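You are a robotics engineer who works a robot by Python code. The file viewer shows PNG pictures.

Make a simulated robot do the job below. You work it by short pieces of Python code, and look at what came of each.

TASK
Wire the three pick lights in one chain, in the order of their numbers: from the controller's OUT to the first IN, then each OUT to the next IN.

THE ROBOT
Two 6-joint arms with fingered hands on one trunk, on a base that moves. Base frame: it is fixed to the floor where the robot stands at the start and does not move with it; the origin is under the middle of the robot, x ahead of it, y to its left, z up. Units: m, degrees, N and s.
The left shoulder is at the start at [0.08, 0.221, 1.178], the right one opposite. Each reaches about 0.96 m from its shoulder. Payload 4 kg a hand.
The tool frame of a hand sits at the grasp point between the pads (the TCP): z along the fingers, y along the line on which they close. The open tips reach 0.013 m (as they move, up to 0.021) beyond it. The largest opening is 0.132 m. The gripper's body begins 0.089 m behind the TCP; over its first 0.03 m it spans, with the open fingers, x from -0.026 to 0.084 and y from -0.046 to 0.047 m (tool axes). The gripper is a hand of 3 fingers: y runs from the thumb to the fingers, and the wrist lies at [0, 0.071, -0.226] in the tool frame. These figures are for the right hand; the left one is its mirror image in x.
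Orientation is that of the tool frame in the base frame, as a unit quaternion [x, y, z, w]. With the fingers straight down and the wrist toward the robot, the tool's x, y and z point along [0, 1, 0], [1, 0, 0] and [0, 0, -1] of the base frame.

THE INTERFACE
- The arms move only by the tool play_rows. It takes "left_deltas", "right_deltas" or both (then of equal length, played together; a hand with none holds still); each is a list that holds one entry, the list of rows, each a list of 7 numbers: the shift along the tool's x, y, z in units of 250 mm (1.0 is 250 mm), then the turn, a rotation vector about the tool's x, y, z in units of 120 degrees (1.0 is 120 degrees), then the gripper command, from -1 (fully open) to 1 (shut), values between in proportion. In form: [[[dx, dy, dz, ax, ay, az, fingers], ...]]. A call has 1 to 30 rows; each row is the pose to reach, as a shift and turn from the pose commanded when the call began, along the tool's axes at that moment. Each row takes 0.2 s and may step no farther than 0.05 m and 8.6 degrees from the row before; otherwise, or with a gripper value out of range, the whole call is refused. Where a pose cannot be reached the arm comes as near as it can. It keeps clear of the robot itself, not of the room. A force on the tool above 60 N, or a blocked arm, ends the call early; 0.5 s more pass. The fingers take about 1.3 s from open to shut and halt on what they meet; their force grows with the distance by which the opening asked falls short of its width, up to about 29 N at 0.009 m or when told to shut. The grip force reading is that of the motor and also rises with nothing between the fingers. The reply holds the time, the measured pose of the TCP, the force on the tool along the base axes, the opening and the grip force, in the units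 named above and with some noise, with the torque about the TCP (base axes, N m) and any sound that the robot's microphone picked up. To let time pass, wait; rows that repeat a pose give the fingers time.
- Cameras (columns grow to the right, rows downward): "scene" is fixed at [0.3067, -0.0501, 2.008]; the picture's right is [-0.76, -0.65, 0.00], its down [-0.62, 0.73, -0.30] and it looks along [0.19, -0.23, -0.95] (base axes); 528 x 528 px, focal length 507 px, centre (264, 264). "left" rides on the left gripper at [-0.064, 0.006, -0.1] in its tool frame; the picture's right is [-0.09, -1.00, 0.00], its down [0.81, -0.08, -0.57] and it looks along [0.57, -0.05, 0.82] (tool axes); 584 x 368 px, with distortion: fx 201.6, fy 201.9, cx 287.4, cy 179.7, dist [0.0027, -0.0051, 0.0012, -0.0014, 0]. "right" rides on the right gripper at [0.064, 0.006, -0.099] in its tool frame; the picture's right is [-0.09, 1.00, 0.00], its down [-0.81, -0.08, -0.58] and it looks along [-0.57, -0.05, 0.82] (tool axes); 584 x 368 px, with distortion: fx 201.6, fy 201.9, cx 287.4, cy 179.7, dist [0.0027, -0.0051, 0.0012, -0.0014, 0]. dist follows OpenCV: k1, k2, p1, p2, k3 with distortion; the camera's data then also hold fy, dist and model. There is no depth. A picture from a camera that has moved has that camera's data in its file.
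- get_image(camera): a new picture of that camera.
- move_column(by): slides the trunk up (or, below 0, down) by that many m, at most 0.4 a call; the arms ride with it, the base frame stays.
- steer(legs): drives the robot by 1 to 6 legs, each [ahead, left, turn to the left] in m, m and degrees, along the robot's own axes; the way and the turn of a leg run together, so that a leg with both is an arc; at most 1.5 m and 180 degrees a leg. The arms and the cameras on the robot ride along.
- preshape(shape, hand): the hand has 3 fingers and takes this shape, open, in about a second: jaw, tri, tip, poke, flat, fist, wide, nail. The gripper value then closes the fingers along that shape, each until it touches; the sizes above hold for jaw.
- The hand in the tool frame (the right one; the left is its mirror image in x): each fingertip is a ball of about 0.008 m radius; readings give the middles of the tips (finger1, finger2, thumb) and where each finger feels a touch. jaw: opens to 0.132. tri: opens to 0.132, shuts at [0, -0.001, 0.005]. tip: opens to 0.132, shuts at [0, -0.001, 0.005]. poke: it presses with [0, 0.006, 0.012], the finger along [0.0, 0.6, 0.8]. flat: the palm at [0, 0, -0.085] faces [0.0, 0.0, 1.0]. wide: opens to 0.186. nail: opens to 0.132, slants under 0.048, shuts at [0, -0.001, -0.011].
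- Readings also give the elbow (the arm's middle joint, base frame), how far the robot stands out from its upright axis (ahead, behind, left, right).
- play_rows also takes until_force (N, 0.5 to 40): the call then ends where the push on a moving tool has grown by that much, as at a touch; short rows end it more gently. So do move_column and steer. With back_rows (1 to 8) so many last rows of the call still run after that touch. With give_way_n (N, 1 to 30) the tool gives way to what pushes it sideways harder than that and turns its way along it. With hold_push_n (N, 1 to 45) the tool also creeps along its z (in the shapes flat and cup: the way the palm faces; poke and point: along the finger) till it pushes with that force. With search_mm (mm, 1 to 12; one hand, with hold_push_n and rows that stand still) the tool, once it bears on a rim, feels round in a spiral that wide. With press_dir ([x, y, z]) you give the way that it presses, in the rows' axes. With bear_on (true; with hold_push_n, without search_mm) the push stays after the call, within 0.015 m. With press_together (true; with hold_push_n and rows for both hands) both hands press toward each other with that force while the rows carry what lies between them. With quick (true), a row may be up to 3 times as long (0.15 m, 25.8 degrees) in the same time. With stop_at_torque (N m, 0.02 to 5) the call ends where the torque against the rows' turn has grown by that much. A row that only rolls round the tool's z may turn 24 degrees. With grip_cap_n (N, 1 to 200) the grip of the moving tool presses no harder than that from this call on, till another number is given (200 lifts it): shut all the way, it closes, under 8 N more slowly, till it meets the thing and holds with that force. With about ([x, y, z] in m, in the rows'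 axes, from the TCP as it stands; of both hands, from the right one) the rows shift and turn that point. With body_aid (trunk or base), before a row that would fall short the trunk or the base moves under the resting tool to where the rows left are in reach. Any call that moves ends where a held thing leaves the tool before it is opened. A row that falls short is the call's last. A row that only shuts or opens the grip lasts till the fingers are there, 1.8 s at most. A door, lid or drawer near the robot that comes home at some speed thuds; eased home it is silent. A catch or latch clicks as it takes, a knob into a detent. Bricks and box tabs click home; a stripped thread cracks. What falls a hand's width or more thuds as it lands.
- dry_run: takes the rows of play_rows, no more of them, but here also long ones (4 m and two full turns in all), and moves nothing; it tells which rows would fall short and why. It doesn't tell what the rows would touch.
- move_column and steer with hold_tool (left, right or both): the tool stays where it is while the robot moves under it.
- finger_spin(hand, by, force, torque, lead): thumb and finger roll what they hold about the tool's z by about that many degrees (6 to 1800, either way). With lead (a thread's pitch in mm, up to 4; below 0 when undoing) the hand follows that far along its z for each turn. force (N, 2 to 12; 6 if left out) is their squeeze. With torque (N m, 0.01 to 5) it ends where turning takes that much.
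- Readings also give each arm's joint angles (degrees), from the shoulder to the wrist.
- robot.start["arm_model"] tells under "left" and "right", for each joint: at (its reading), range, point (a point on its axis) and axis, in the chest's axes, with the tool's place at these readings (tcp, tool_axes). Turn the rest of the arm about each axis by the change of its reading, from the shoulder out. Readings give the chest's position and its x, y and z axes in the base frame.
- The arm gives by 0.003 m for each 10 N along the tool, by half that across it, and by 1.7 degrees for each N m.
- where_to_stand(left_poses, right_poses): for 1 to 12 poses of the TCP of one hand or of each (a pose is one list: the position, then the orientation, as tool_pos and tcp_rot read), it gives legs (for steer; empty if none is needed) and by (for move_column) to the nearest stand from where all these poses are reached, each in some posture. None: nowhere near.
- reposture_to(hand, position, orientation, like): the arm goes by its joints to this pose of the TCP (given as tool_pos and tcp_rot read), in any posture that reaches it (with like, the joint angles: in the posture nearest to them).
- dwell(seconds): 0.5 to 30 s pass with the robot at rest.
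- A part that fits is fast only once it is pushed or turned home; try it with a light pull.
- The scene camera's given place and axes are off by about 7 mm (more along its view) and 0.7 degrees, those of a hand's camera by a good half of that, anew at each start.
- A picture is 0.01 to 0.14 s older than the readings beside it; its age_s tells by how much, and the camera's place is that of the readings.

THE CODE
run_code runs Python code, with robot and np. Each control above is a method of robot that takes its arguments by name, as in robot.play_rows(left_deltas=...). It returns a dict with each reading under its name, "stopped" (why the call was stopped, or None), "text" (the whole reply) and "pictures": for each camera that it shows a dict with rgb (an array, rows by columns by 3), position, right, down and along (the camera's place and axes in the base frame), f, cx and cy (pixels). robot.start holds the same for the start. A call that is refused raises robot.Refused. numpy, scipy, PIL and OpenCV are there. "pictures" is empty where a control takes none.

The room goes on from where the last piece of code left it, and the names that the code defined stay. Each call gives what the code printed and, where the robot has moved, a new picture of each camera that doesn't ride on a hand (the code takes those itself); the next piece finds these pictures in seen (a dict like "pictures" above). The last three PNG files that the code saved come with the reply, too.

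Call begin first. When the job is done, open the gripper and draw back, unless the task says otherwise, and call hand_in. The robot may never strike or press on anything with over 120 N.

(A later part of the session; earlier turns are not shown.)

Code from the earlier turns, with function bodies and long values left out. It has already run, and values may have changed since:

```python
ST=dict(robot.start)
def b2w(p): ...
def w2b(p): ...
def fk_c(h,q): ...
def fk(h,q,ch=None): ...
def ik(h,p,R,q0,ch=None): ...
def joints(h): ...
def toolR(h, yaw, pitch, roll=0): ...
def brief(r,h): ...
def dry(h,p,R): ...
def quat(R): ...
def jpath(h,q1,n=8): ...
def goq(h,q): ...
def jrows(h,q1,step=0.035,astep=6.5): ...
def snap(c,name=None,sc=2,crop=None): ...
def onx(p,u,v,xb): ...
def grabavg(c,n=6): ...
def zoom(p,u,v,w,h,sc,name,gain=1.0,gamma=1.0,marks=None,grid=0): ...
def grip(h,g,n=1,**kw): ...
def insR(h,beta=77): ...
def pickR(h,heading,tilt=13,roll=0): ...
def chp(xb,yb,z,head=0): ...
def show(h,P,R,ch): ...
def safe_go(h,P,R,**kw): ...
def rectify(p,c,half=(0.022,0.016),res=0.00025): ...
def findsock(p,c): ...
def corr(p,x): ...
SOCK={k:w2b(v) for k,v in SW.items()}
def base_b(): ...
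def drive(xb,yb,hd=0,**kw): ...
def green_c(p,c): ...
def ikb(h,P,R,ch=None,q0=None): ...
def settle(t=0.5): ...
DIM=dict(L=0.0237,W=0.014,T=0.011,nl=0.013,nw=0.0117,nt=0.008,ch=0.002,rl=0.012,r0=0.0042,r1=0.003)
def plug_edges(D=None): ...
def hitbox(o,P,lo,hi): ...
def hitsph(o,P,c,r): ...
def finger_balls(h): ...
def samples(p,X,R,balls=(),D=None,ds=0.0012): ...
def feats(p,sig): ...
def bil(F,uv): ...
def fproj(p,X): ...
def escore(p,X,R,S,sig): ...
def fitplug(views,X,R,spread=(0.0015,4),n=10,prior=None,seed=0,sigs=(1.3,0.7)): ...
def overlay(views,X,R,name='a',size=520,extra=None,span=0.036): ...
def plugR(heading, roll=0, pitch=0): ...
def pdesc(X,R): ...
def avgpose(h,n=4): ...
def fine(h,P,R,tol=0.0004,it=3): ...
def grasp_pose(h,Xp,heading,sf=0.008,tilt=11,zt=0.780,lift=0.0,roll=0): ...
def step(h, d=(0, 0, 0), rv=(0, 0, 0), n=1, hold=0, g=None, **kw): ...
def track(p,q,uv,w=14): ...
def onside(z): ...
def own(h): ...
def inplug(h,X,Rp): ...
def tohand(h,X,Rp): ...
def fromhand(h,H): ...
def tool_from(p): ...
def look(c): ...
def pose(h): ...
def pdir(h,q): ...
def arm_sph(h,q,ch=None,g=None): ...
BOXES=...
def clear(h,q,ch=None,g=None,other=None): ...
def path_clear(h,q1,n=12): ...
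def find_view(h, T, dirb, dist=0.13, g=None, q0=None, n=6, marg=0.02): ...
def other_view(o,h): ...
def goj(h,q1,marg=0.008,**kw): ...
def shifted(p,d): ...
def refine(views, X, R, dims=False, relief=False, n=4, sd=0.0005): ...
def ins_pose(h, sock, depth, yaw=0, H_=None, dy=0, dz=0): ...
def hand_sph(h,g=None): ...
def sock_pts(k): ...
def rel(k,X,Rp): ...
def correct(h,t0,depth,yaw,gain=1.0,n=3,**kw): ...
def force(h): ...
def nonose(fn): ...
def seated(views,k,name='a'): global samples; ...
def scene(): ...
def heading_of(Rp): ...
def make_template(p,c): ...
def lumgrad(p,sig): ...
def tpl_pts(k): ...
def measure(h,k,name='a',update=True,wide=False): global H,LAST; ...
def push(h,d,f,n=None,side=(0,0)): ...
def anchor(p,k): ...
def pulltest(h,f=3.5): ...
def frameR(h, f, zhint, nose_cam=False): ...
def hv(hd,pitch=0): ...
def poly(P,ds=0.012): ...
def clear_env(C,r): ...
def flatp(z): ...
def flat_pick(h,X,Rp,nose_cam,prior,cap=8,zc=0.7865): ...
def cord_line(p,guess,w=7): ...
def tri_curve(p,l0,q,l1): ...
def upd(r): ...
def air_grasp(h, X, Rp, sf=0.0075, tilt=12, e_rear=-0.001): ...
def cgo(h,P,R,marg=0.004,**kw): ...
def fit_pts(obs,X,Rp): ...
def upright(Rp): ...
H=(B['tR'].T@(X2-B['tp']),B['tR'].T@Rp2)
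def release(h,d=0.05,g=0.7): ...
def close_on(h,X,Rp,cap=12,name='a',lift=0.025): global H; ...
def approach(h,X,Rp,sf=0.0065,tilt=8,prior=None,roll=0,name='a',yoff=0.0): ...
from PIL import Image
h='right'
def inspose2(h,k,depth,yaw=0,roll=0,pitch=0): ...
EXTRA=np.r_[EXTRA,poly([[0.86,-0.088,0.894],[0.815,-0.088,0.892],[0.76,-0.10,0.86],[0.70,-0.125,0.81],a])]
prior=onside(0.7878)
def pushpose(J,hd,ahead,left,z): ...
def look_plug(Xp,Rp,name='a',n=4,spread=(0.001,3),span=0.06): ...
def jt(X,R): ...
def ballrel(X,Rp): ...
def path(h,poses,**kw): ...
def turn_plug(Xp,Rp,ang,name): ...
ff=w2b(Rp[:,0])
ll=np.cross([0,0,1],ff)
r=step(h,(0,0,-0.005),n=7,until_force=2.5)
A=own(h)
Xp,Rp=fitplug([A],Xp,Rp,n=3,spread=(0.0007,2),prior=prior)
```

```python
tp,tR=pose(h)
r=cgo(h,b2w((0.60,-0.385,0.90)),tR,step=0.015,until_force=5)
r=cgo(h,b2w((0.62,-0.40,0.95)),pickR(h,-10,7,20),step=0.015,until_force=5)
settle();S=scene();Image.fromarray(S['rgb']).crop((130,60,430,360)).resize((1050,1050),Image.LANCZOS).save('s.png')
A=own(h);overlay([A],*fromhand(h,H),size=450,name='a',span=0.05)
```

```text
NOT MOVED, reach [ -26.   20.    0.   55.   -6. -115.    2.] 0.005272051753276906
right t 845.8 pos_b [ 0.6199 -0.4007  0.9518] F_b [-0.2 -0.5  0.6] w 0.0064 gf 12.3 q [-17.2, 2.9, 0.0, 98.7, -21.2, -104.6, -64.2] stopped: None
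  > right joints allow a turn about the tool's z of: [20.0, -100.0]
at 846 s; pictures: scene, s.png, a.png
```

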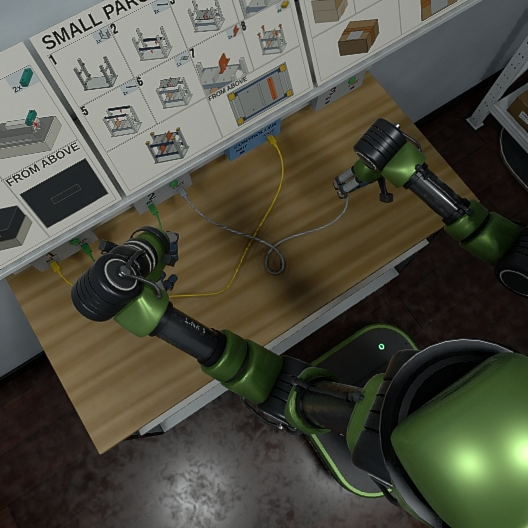

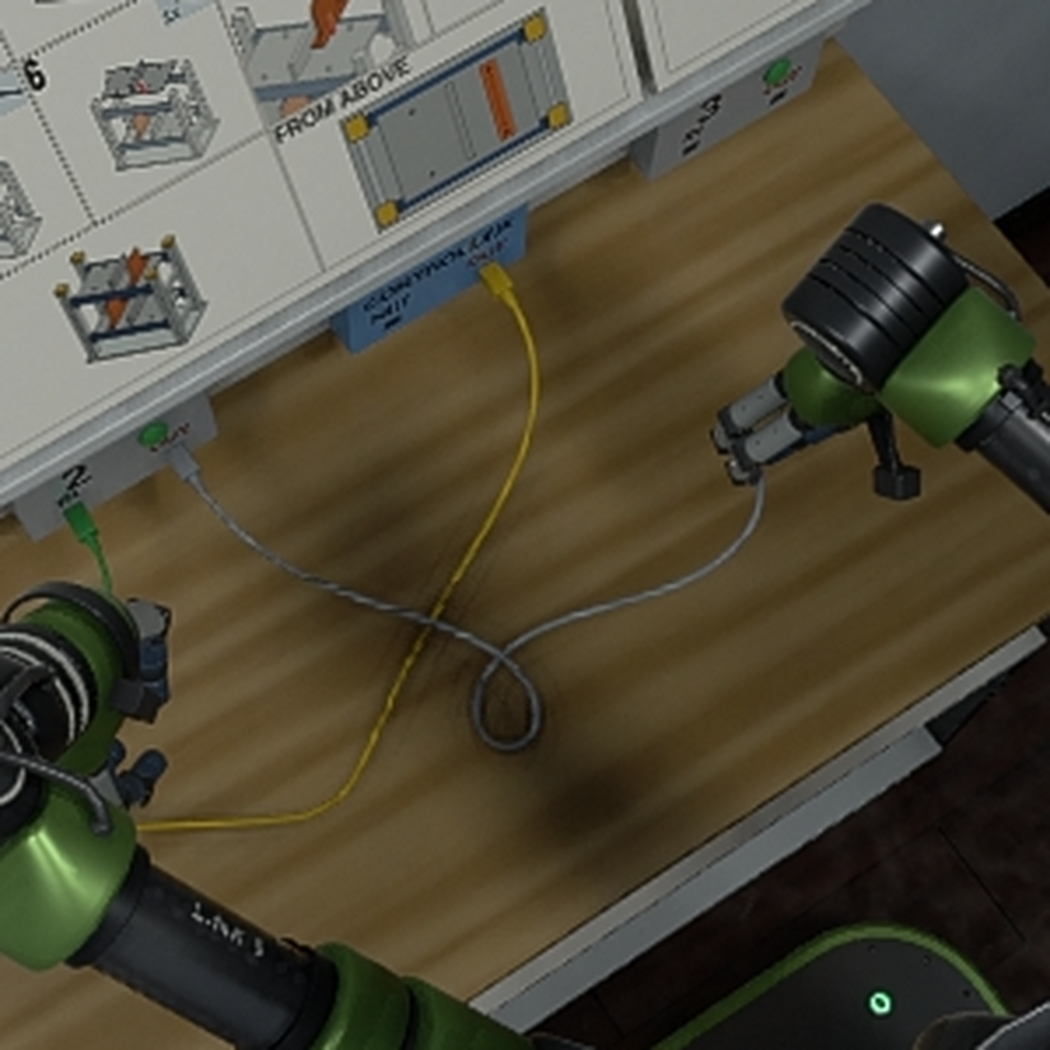

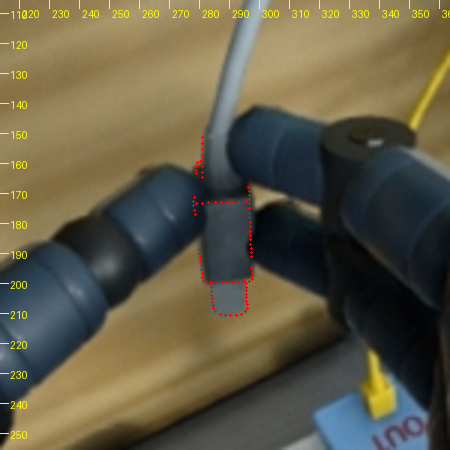

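```python
P,R=ins_pose(h,'3in',-0.07,dz=0.035)
r=cgo(h,b2w((0.65,-0.43,0.96)),R,step=0.015,until_force=5)
print(clear('left',joints('left')),w2b(pose('left')[0]))
r=drive(0.13,-0.53,hold_tool='right');brief(r,h)
print(clear('left',joints('left')),w2b(pose('left')[0]))
settle();S=scene();Image.fromarray(S['rgb']).crop((130,60,430,360)).resize((1050,1050),Image.LANCZOS).save('s.png')
A=own(h);overlay([A],*fromhand(h,H),size=450,name='a',span=0.05)
```

```text
right t 849.4 pos_b [ 0.6506 -0.4309  0.9588] F_b [ 0.2 -0.8 -1. ] w 0.0065 gf 12.2 q [16.8, 11.7, 0.0, 62.9, 47.2, -85.7, -109.5] stopped: None
  > right joints allow a turn about the tool's z of: [60.0, -60.0]
(np.float64(0.06623054664917885), np.float64(0.3764530539321153)) [0.625  0.0336 1.1217]
base (array([ 0.1314, -0.5256]), -0.25) None stands out [0.562, 0.29, 0.491, 0.307] chest z 1.528
right t 854.3 pos_b [ 0.6512 -0.4282  0.9593] F_b [ 0.2 -0.4 -0.4] w 0.0065 gf 11.6 q [-13.4, 9.3, 0.0, 65.7, 50.2, -63.9, -89.5] stopped: None
(np.float64(0.06170628813451375), np.float64(0.24998449333538103)) [ 0.6295 -0.1881  1.1222]
at 855 s; pictures: scene, s.png, a.png
```

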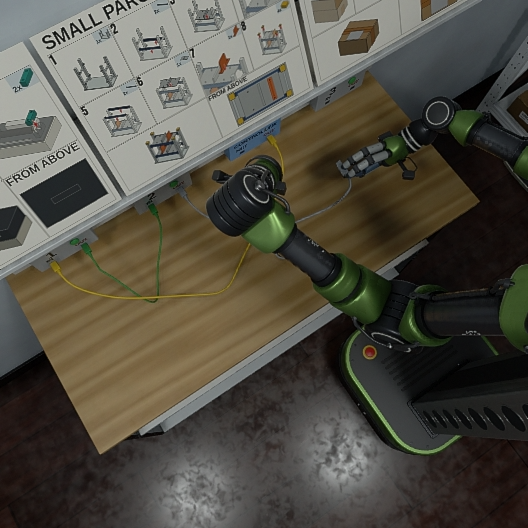

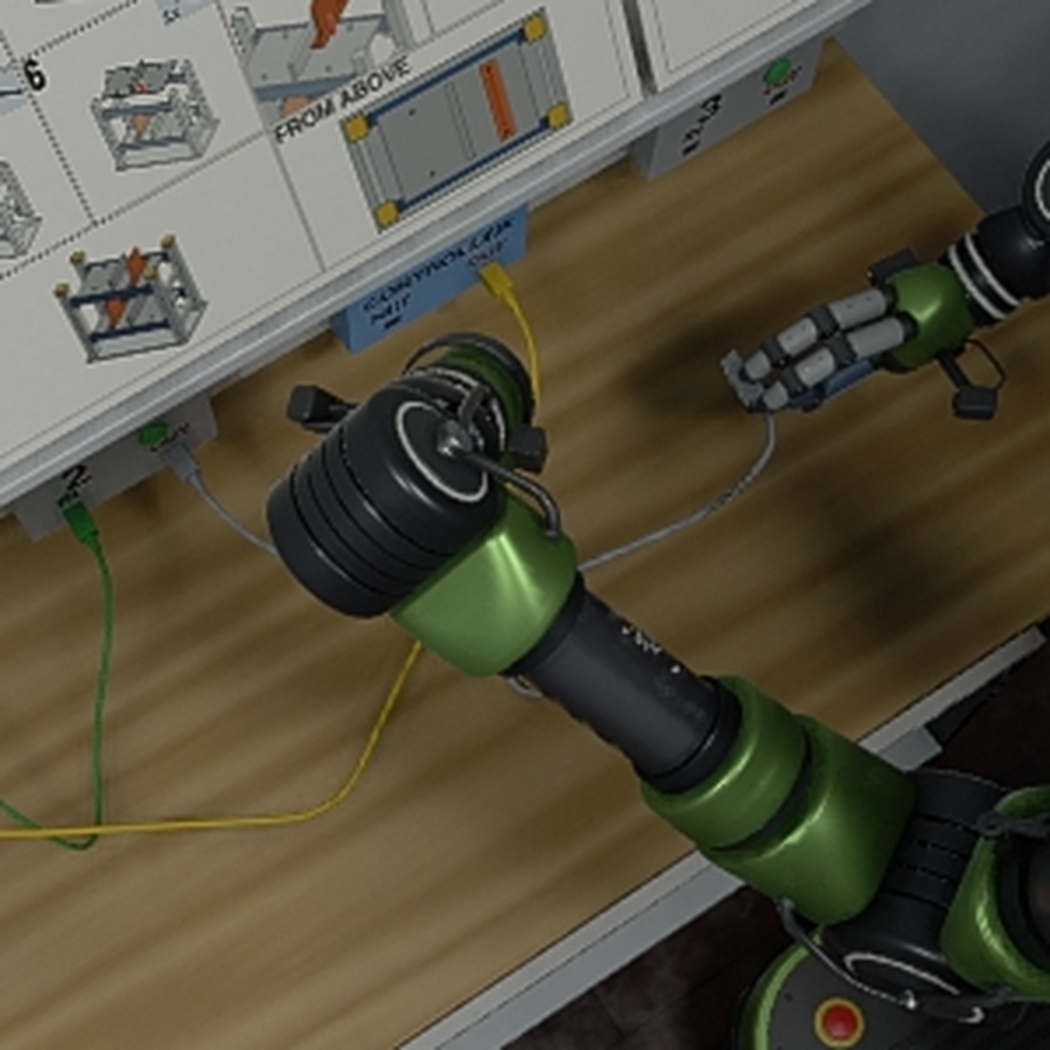

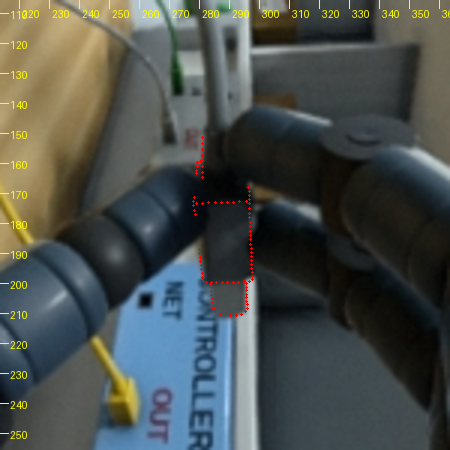

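```python
r=upd(robot.move_column(by=-0.12,hold_tool='right'));print(ST['chest position'],r['stopped'])
for ql in ([25,10,0,128,-128,112,-60],[25,8,0,132,-128,112,-60]):
    ql=np.array(ql,float);print(w2b(fk('left',ql)[0]),path_clear('left',ql))
r=goj('left',ql)
if r:
    r=upd(robot.move_column(by=-0.11,hold_tool='right'));print(ST['chest position'],r['stopped'])
print(clear('left',joints('left')),w2b(pose('left')[0]),w2b(pose(h)[0]))
V=look('left');Image.fromarray(V['rgb']).resize((1168,736),Image.LANCZOS).save('v.png')
```

```text
[-0.0182, -0.5413, 1.41] None
[ 0.6233 -0.2211  1.0667] [0.0633 0.1827]
[ 0.611  -0.2268  1.0739] [0.0643 0.1817]
left t 858.8 pos_b [ 0.6106 -0.2284  1.0717] F_b [-0.3  0.1 -0.1] w 0.0185 gf 0.0 q [25.2, 7.3, 0.0, 132.8, -128.0, 111.9, -60.1] stopped: None
  > left joints allow a turn about the tool's z of: [0.0, -60.0]
[-0.0182, -0.5412, 1.2993] None
(np.float64(0.10505322049132423), np.float64(0.13189479626896292)) [ 0.6102 -0.2272  0.9634] [ 0.6497 -0.4292  0.9596]
at 861 s; pictures: scene, v.png
```

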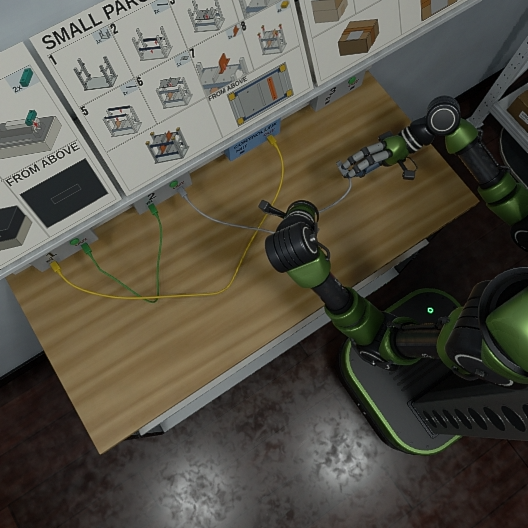

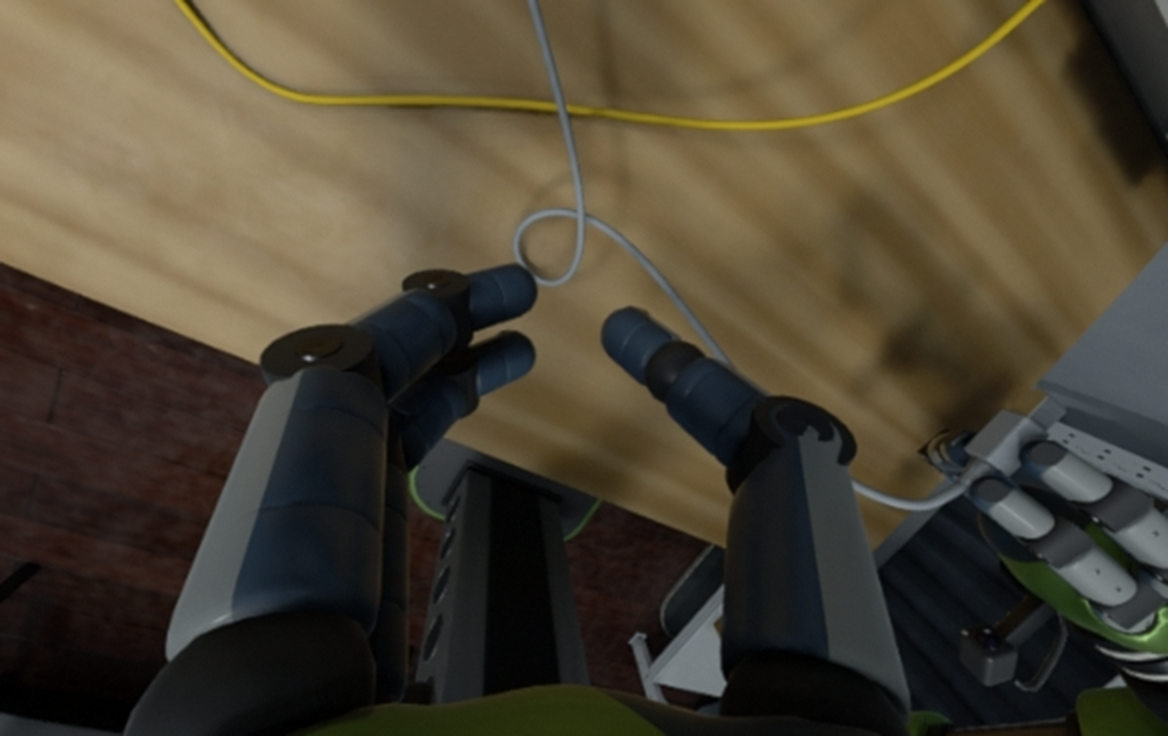

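```python
P,R=ins_pose(h,'3in',-0.07,dz=0.02)
r=cgo(h,P,R,step=0.012,until_force=3);print(force(h))
V=look('left');Image.fromarray(V['rgb']).resize((1168,736),Image.LANCZOS).save('v.png')
A=own(h);overlay([A],*fromhand(h,H),size=450,name='a',span=0.05)
for d in (-0.03,0.0125):
    P,R=ins_pose(h,'3in',d);q,e=ik(h,P,R,joints(h));print(q.round(0),e,clear(h,q))
```

```text
right t 868.0 pos_b [ 0.7584 -0.5353  0.9125] F_b [-0.1  0.4  0. ] w 0.0065 gf 12.2 q [1.0, 21.5, 0.0, 79.8, 47.5, -92.1, -79.4] stopped: None
  > right joints allow a turn about the tool's z of: [50.0, -80.0]
[-0.1  0.5  0. ]
[  1.  29.   0.  65.  47. -87. -85.] 2.525552854629333e-10 (np.float64(0.042579321856643156), np.float64(0.2993954295637421))
[  1.  38.   0.  49.  48. -83. -90.] 2.792646492184339e-11 (np.float64(7.932168903935534e-05), np.float64(0.32303299756520876))
at 868 s; pictures: scene, v.png, a.png
```

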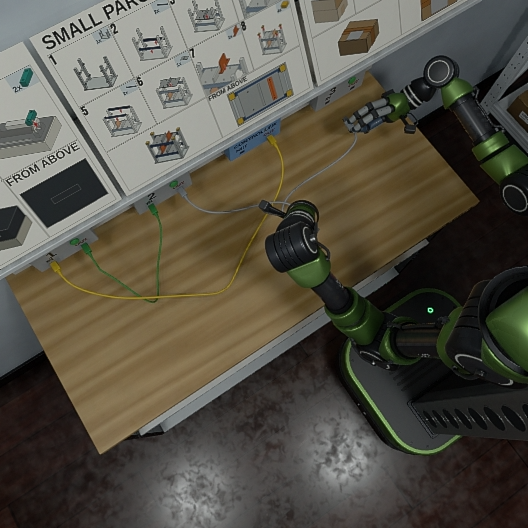

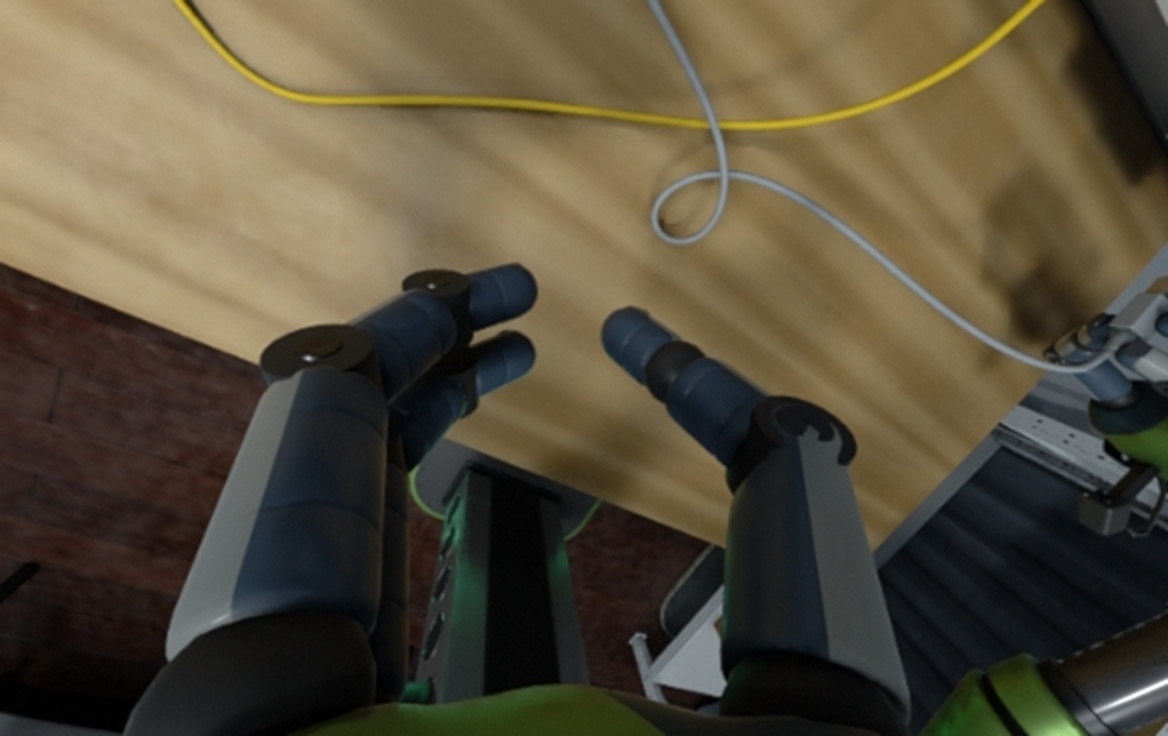

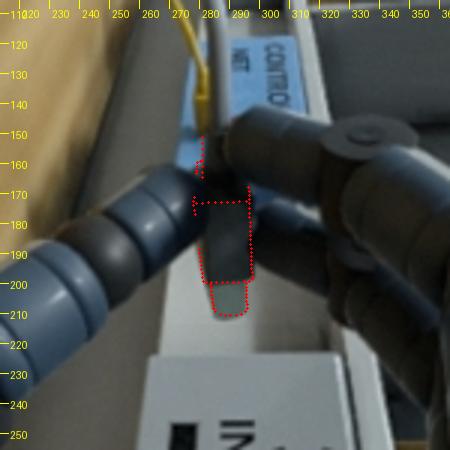

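```python
print(BOXES)
P,R=ins_pose(h,'3in',-0.03,yaw=-3)
r=cgo(h,P,R,step=0.01,until_force=4)
# grey cord from the held plug, as an obstacle for the left hand
EX0=EXTRA.copy()
EXTRA=np.r_[EX0,poly([[0.765,-0.52,0.89],[0.735,-0.49,0.875],[0.70,-0.40,0.83],[0.68,-0.31,0.80]])]
qv=find_view('left',SOCK['3in']+[-0.02,0,0],(-0.35,0.45,0.85),0.13,n=10,q0=[-4,22,0,101,-133,97,-85])
print(w2b(fk('left',qv)[0]))
```

```text
[((0.45, -0.76, 0.0), (1.0, 0.39, 0.781)), ((0.8613, -0.68, 0.878), (1.1, 0.33, 1.2)), ((0.9, -2, 0), (1.2, 2, 2)), ((0.755, -0.82, 1.125), (1.1, 0.46, 1.8))]
right t 870.7 pos_b [ 0.7962 -0.5337  0.8936] F_b [0.2 0.4 0. ] w 0.0065 gf 11.7 q [0.7, 26.3, 0.0, 69.4, 47.0, -86.2, -81.6] stopped: None
  > right joints allow a turn about the tool's z of: [70.0, -80.0]
view [ -11.   17.    0.  101. -158.   86. -108.] cost 0.09 cam rel [-0.055  0.064  0.109] clear [0.024 0.03 ] path [0.011 0.03 ]
[ 0.8132 -0.4292  0.8917]
at 871 s; pictures: scene
```

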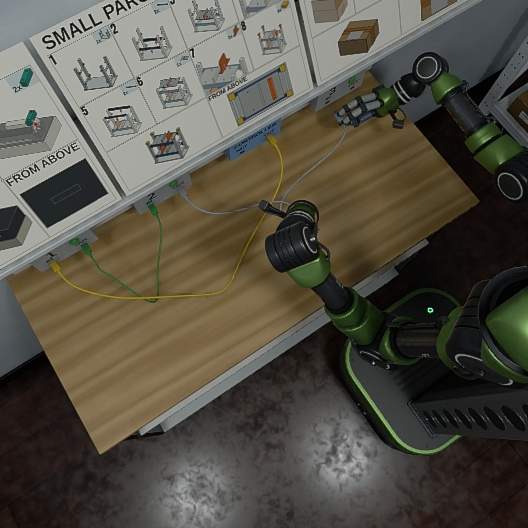

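```python
pv,Rv,_=fk('left',qv)
qm,e=ik('left',pv+b2w((-0.06,0.02,0.06)),Rv,qv);print(qm.round(0),e,path_clear('left',qm))
r=goj('left',qm)
if r:
    print(path_clear('left',qv));r=goj('left',qv)
    t0=measure(h,'3in',wide=True)
    V=look('left');Image.fromarray(V['rgb']).resize((1168,736),Image.LANCZOS).save('v.png')
    print(H)
```

```text
[ -10.   13.    0.  118. -157.   98. -104.] 6.535542997753817e-08 [0.0377 0.0824]
left t 873.0 pos_b [ 0.7534 -0.4112  0.9514] F_b [-0.   0.1 -0.2] w 0.0185 gf 0.0 q [-10.8, 12.4, 0.0, 118.9, -157.4, 98.4, -103.5] stopped: None
  > left joints allow a turn about the tool's z of: [20.0, -50.0]
[0.0236 0.029 ]
left t 874.1 pos_b [ 0.8134 -0.431   0.8938] F_b [-0.3  0.4 -0.4] w 0.0185 gf 0.0 q [-11.8, 16.7, 0.0, 102.0, -158.2, 86.6, -107.3] stopped: None
  > left joints allow a turn about the tool's z of: [20.0, -60.0]
  anchor right [ 0.2 -0.5  0.7] score 142
  anchor left [ 0.6 -0.   0.1] score 48
by own camera:  tip-socket mm (depth,left,up) [-30.52  -0.01   0.81] yaw -2.8 pitch -0.1 roll -0.0
fit scores [np.float64(-66.1), np.float64(-65.8), np.float64(-61.8), np.float64(-61.5), np.float64(-61.3)] spread deg [np.float64(0.2), np.float64(0.4), np.float64(0.5)]
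refine -61.8 view shifts px [ 0. -0.] 
by both:  tip-socket mm (depth,left,up) [-29.33  -0.91  -0.34] yaw -7.1 pitch -1.0 roll -12.9
(array([-0.0209, -0.0009,  0.0103]), array([[-0.998 , -0.0493,  0.0393],
       [-0.0478,  0.1844, -0.9817],
       [ 0.0411, -0.9816, -0.1864]]))
at 875 s; pictures: scene, a.png, v.png
```

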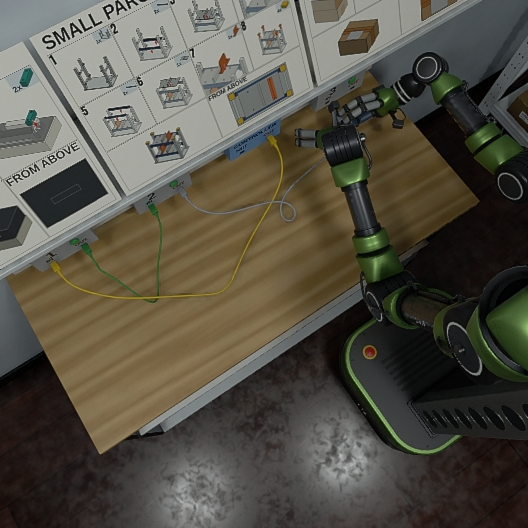

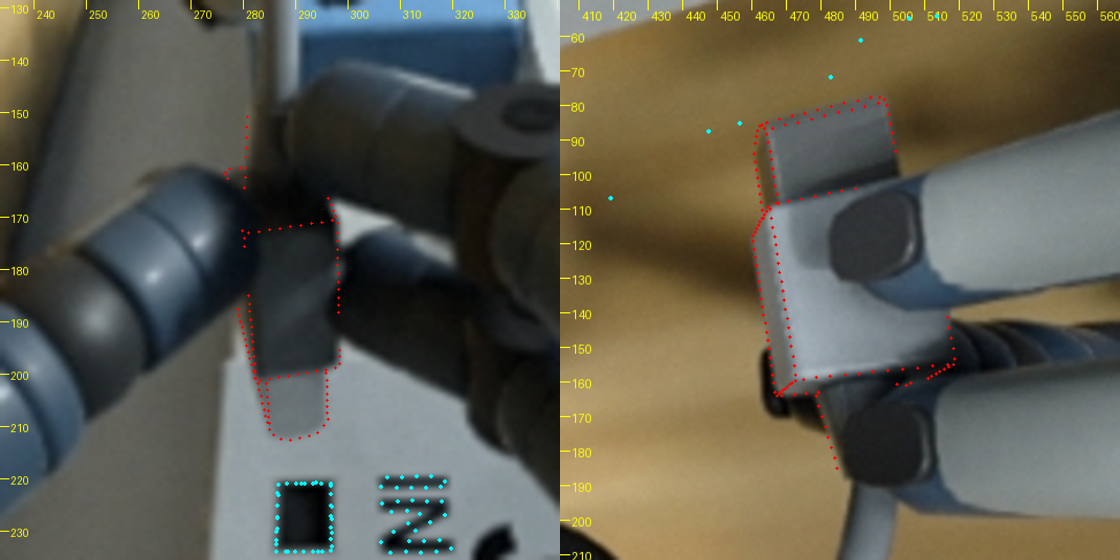

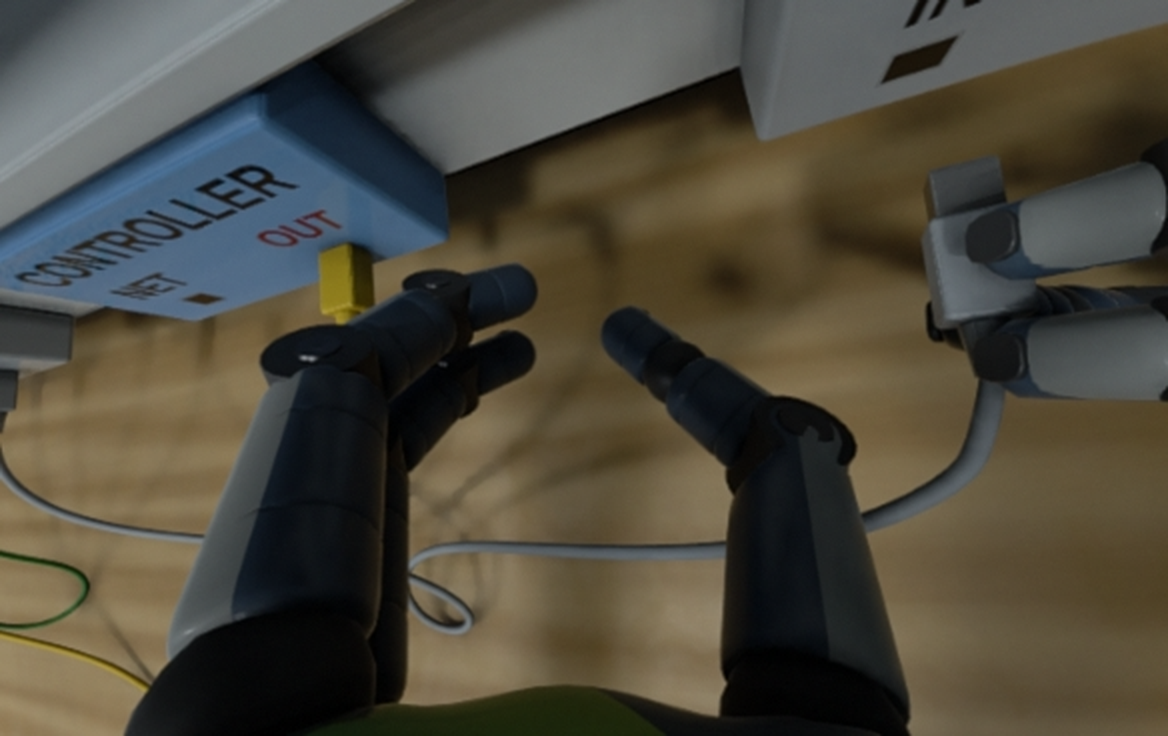

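```python
DOME=np.array([0.8613,-0.598,0.932])
def domegap(q):
    C,r=arm_sph(h,q);d=C-DOME;lat=np.maximum(np.hypot(d[:,1],d[:,2])-0.009,0);return (np.hypot(lat,np.maximum(-d[:,0]-0.005,0))-r).min()
P,R=inspose2(h,'3in',0.0125,-5.5,-1);q,e=ik(h,P,R,joints(h));C,r_=arm_sph(h,q)
print(q.round(0),'wrist',C[24].round(3),[(i,round(clear_env(C[i:i+1],r_[i:i+1]),4)) for i in range(len(C)) if clear_env(C[i:i+1],r_[i:i+1])<0.008],'dome',domegap(q))
tip,e=t0;e2=e.copy();e2[0]=e[0]+1.5
r=correct(h,(tip,e2),-0.012,-5.5,n=8,until_force=5);brief(r,h)
t0=measure(h,'3in',wide=True)
print(H, clear(h,joints(h)))
```

```text
[  2.  39.   0.  40.  61. -77. -99.] wrist [ 0.803 -0.766  0.924] [(6, np.float64(0.0017)), (7, np.float64(0.0051)), (8, np.float64(0.0046)), (9, np.float64(0.0069))] dome 0.0021014550790025444
right t 877.5 pos_b [ 0.8144 -0.5317  0.8925] F_b [-0.1 -0.2 -0.4] w 0.0065 gf 12.1 q [1.7, 31.7, 0.0, 52.8, 59.6, -81.0, -92.8] stopped: None
  > right joints allow a turn about the tool's z of: [30.0, -70.0]
  anchor right [-0.4 -1.1  0.2] score 145
  anchor left [0.4 0.2 0.4] score 49
by own camera:  tip-socket mm (depth,left,up) [-11.69   1.41   0.01] yaw -5.3 pitch -1.1 roll -1.7
fit scores [np.float64(-66.3), np.float64(-66.2), np.float64(-66.1), np.float64(-66.0), np.float64(-66.0)] spread deg [np.float64(0.2), np.float64(0.0), np.float64(0.1)]
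refine -61.9 view shifts px [ 0. -0.] 
by both:  tip-socket mm (depth,left,up) [-11.79   0.96  -0.07] yaw -5.4 pitch -0.5 roll -2.7
(array([-0.0208, -0.001 ,  0.0099]), array([[-0.9984, -0.0479,  0.0292],
       [-0.0384,  0.2024, -0.9786],
       [ 0.0409, -0.9781, -0.2039]])) (np.float64(0.024602844849482608), np.float64(0.03188033925819639))
at 878 s; pictures: scene, a.png
```

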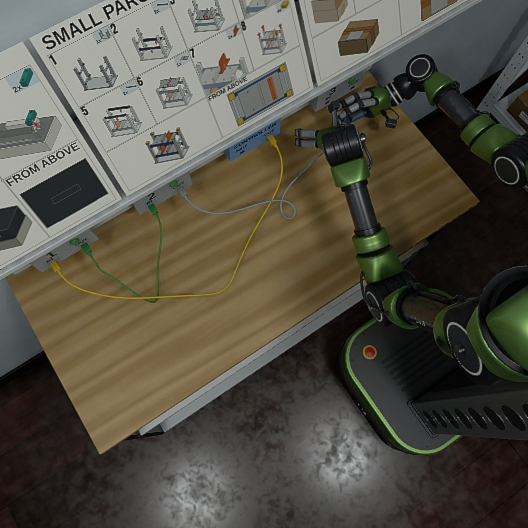

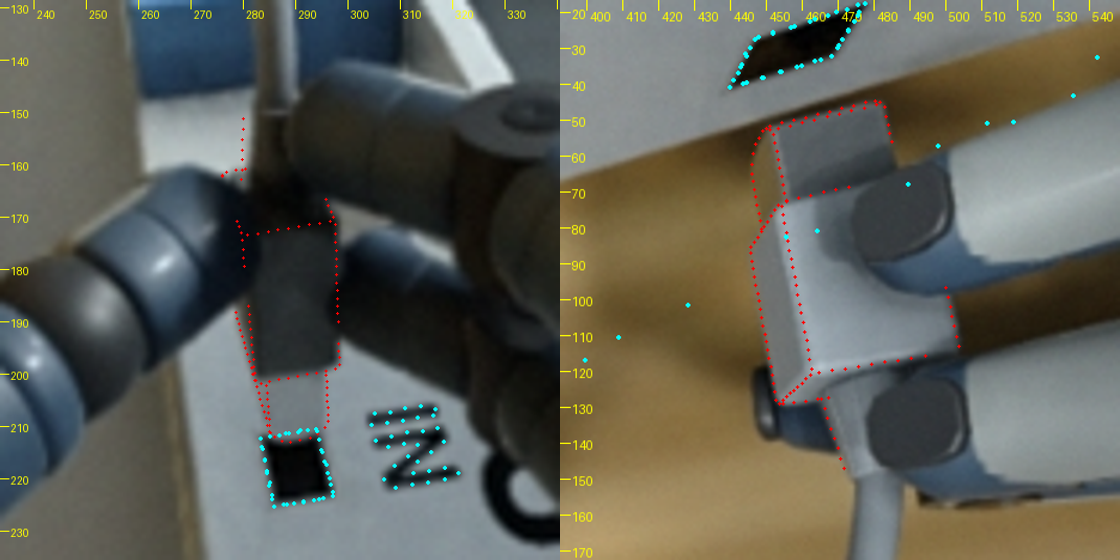

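```python
tip,e=t0;e2=e.copy();e2[0]=e[0]+0.7;e2[1]=0
r=correct(h,(tip,e2),-0.004,-5.4,n=4,until_force=4);brief(r,h)
t0=measure(h,'3in')
print(clear(h,joints(h)),domegap(joints(h)))
```

```text
right t 879.3 pos_b [ 0.823  -0.5341  0.8931] F_b [-0.2  0.3 -0.2] w 0.0065 gf 11.9 q [1.9, 34.2, 0.0, 47.0, 62.3, -79.8, -95.9] stopped: None
  > right joints allow a turn about the tool's z of: [20.0, -70.0]
  anchor right [-0.7  0.4 -0.1] score 124
  anchor left [0.3 0.3 0.4] score 41
by own camera:  tip-socket mm (depth,left,up) [-3.81 -0.25  0.59] yaw -5.4 pitch -0.6 roll -0.4
fit scores [np.float64(-63.4), np.float64(-63.0), np.float64(-63.0)] spread deg [np.float64(0.1), np.float64(0.2)]
refine -59.8 view shifts px [ 0.  -0.1] 
by both:  tip-socket mm (depth,left,up) [-3.68 -0.06  0.55] yaw -5.2 pitch -0.0 roll -0.8
(np.float64(0.019421690523803166), np.float64(0.03673907562948355)) 0.01910937365798151
at 880 s; pictures: scene, a.png
```

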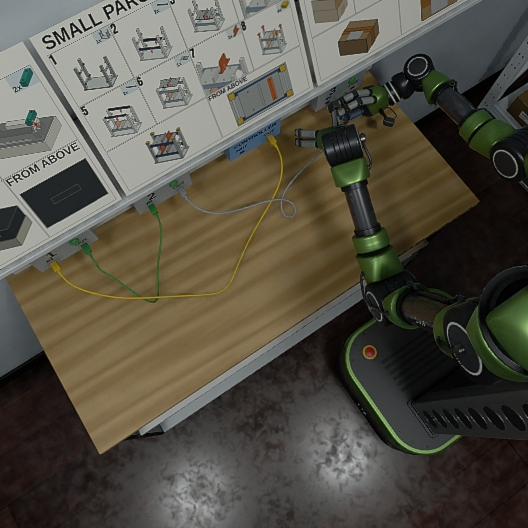

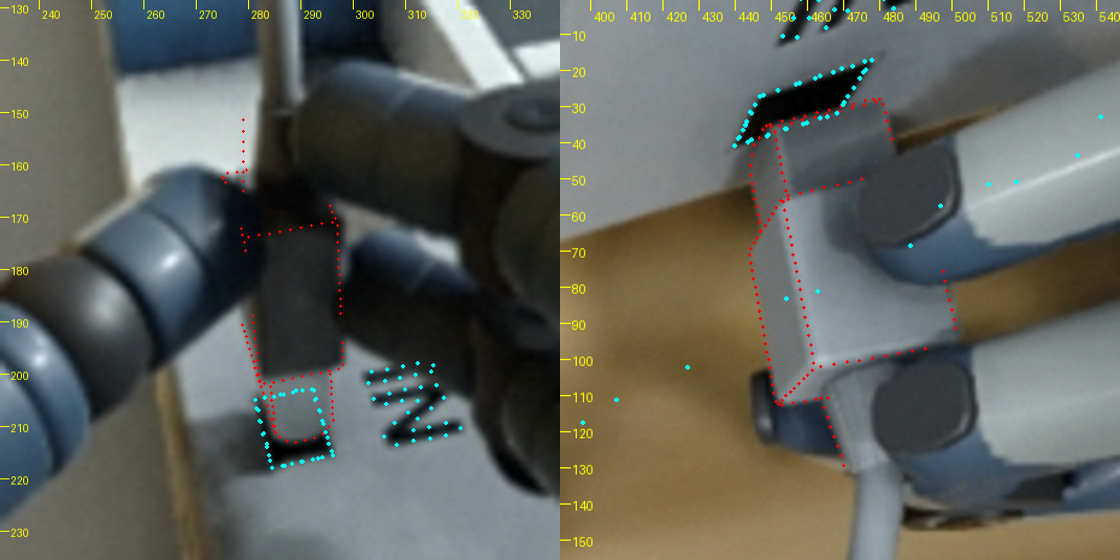

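```python
r=push(h,0.009,3.5,side=(-0.0003,-0.0006))
t0=measure(h,'3in',update=False);print(force(h))
```

```text
right t 882.5 pos_b [ 0.8294 -0.5345  0.8921] F_b [-1.3  0.2  0.7] w 0.0067 gf 12.1 q [1.9, 36.3, 0.0, 43.2, 62.6, -79.0, -97.5] stopped: stopped in row 9 (right hand): the force on the tool changed by as much as was asked; the commanded pose now lies on the row's line, as far along as the tool got
  > right joints allow a turn about the tool's z of: [20.0, -70.0] | stopped in row 9 (right hand): the force on the tool changed by as much as was asked; the commanded pose now lies on the row's line, as far along as the tool got
  moved [ 6.4 -0.3 -1.1] touch [[0.0106, 0.0045, 0.0073], [-0.0114, 0.0069, 0.0056], [0.0003, -0.0039, 0.0041]]
  anchor right [-0.2  0.4  0.2] score 86
  anchor left [0.4 0.  0.2] score 27
by own camera:  tip-socket mm (depth,left,up) [ 3.15 -0.38 -0.29] yaw -5.3 pitch 0.1 roll -0.9
fit scores [np.float64(-57.3), np.float64(-57.3), np.float64(-56.9)] spread deg [np.float64(0.1), np.float64(0.3)]
refine -51.6 view shifts px [ 0. -0.] 
by both:  tip-socket mm (depth,left,up) [ 2.31 -0.01 -0.18] yaw -5.9 pitch -2.5 roll -0.2
[-1.   1.3  0.1]
at 883 s; pictures: scene, a.png
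```

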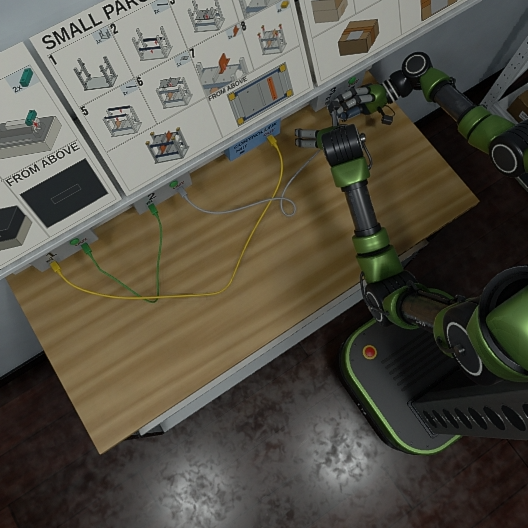

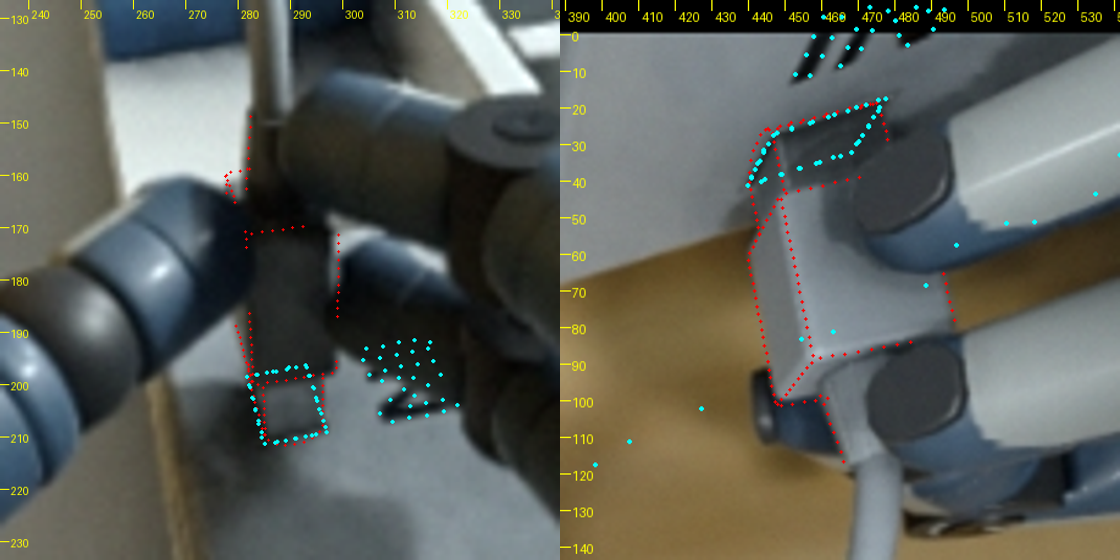

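```python
grip(h,1.0,n=2,grip_cap_n=9)
r=step(h,(0.003,-0.0028,0),(0,0,-1.5),n=6,until_force=5);brief(r,h)
t0=measure(h,'3in',update=True);print(force(h))
print(clear(h,joints(h)),domegap(joints(h)))
```

```text
right g 1.0 w 0.006 gf 9.2 tips [[0.0112, 0.009, 0.0047], [-0.0128, 0.0135, 0.0065], [-0.0006, -0.0098, 0.0029]] F [-1.1 -0.3  1.3] None ['right_touch: [[0.0114, 0.0056, 0.007], [-0.0108, 0.007, 0.0054], [-0.0006, -0.0038, 0.0052]]']
right t 886.1 pos_b [ 0.8307 -0.5357  0.893 ] F_b [-4.4  1.4  0.1] w 0.0052 gf 9.0 q [2.0, 35.3, 0.0, 45.0, 62.4, -78.5, -96.1] stopped: None
  > right joints allow a turn about the tool's z of: [20.0, -70.0]
  anchor right [-1.   0.2 -0.6] score 83
  anchor left [0.4 0.  0.3] score 27
by own camera:  tip-socket mm (depth,left,up) [ 3.77 -2.89 -0.58] yaw -6.4 pitch 0.0 roll -0.9
fit scores [np.float64(-52.3), np.float64(-52.0), np.float64(-51.8)] spread deg [np.float64(0.4), np.float64(0.6)]
refine -48.3 view shifts px [ 0.  -0.1] 
by both:  tip-socket mm (depth,left,up) [ 2.59 -0.34 -0.63] yaw -5.7 pitch -4.3 roll 1.5
[-3.8  2.4  0.6]
(np.float64(0.011528647250494415), np.float64(0.042494853973421974)) 0.012283469447045075
at 887 s; pictures: scene, a.png
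```

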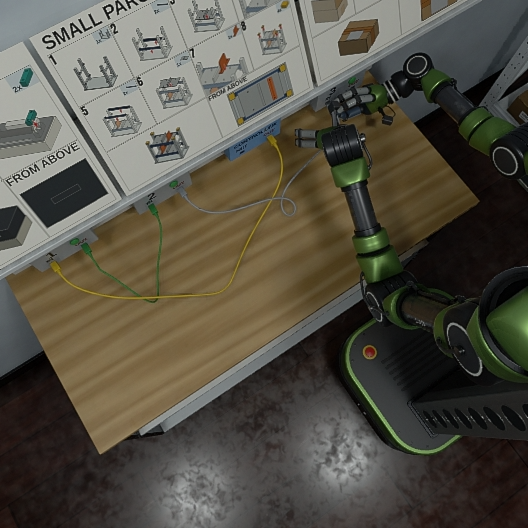

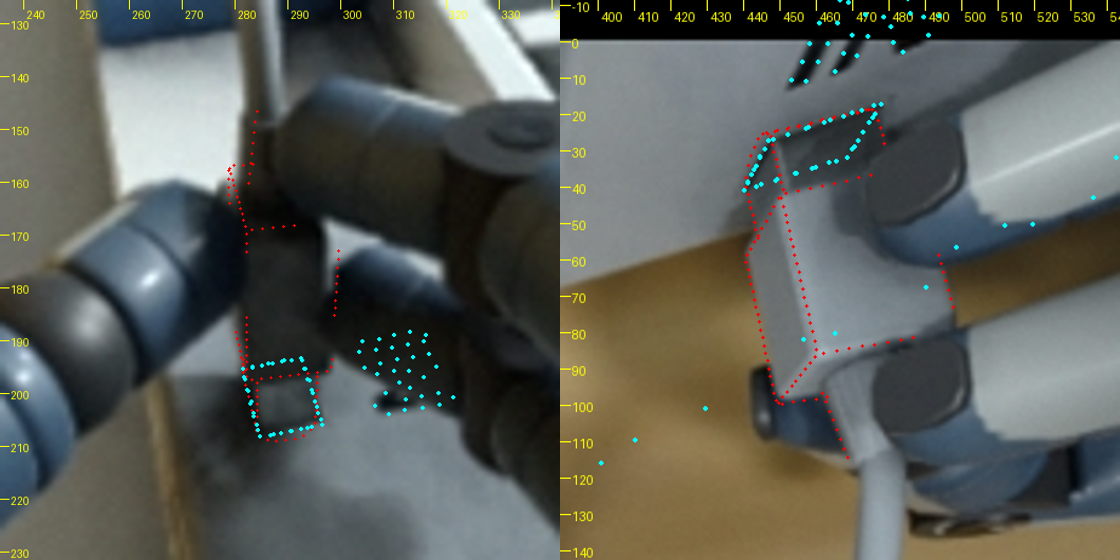

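```python
r=step(h,(-0.0012,-0.0015,0),n=3,until_force=5);print(force(h))
def meas_in(k,name='a'):
    settle();A=anchor(own(h),k);V=anchor(other_view('left',h),k);X,Rp=LAST[1:]
    def pr(a,b):
        tip=w2b(a+b[:,0]*DIM['nl'])-SOCK[k];return (tip[1]/0.0005)**2+(tip[2]/0.0005)**2
    X,Rp=fitplug([A,V],X,Rp,n=8,spread=(0.0008,3),prior=pr);t=rel(k,X,Rp);overlay([A,V],X,Rp,name=name,size=560,span=0.036,extra=sock_pts(k))
    globals()['LAST']=([A,V],X,Rp);return t
t0=meas_in('3in');print(ST['right_touch'],ST['right_gripper_width'])
```

```text
[-3.8  2.7  0.3]
  anchor right [-1.4 -0.3 -0.3] score 82
  anchor left [ 0.7 -0.2  0. ] score 27
fit scores [np.float64(-51.4), np.float64(-51.4), np.float64(-51.2), np.float64(-51.1), np.float64(-51.0)] spread deg [np.float64(0.1), np.float64(1.9), np.float64(0.5)]
  tip-socket mm (depth,left,up) [ 2.49 -0.15 -0.14] yaw -3.2 pitch -2.6 roll 1.7
[[0.0112, 0.0046, 0.0072], [-0.0112, 0.0071, 0.0048], [0.0003, -0.004, 0.0053]] 0.0052
at 889 s; pictures: scene, a.png
```

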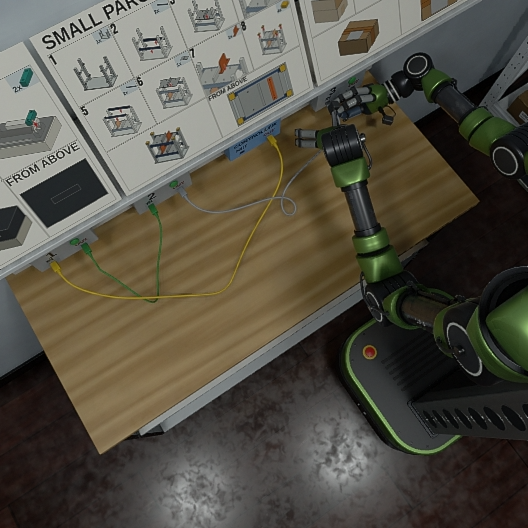

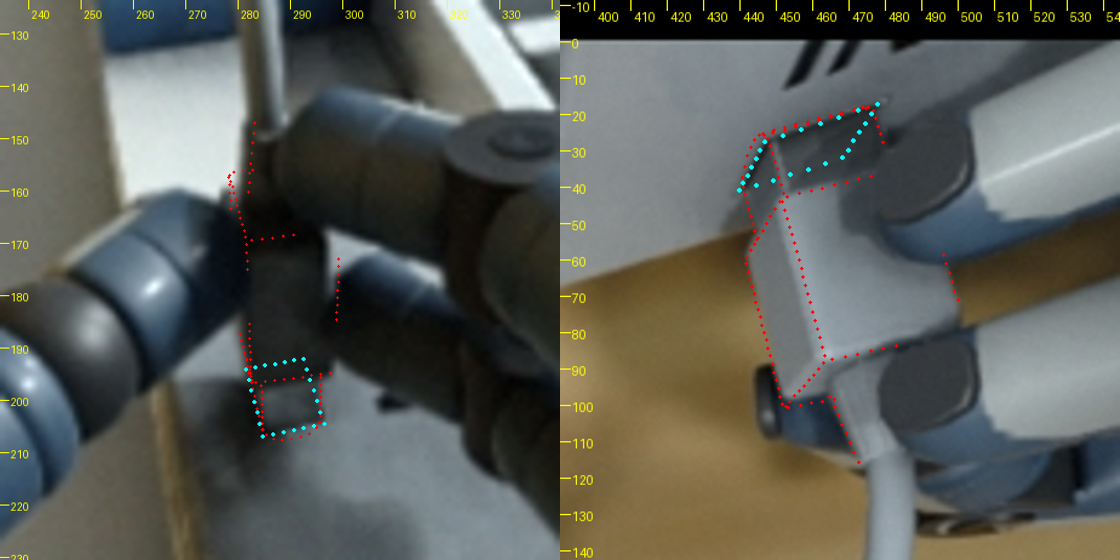

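```python
grip(h,1.0,n=2,grip_cap_n=16)
r=push(h,0.009,10,side=(0.0005,0))
X,Rp=LAST[1:];LAST=(None,X+b2w((0.004,0,0)),Rp)
t0=meas_in('3in');print(force(h),clear(h,joints(h)),domegap(joints(h)))
```

```text
right g 1.0 w 0.0052 gf 16.4 tips [[0.0112, 0.009, 0.0047], [-0.0128, 0.0135, 0.0065], [0.0002, -0.0095, 0.0029]] F [-3.3  2.7 -0.7] None ['right_touch: [[0.0104, 0.005, 0.0075], [-0.0108, 0.0082, 0.005], [0.0005, -0.0043, 0.0042]]']
right t 891.6 pos_b [ 0.8365 -0.5374  0.8905] F_b [-11.7   2.5   0.2] w 0.0053 gf 15.9 q [2.1, 37.6, 0.0, 40.6, 62.8, -77.9, -98.3] stopped: None
  > right joints allow a turn about the tool's z of: [10.0, -70.0]
  moved [ 5.2 -0.9 -1.3] touch [[0.0112, 0.005, 0.007], [-0.0112, 0.0079, 0.0056], [-0.0001, -0.0036, 0.004]]
  anchor right [-2.   0.1  0.8] score 64
  anchor left [-0.4 -0.2 -0.2] score 29
fit scores [np.float64(-46.4), np.float64(-46.3), np.float64(-46.2), np.float64(-46.1), np.float64(-46.1)] spread deg [np.float64(1.1), np.float64(1.9), np.float64(1.5)]
  tip-socket mm (depth,left,up) [ 7.96 -0.    0.23] yaw -1.5 pitch -0.2 roll -0.2
[-13.1   1.7   0.6] (np.float64(0.006440266402224512), np.float64(0.047039082347237214)) 0.006939751363127205
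at 893 s; pictures: scene, a.png
```

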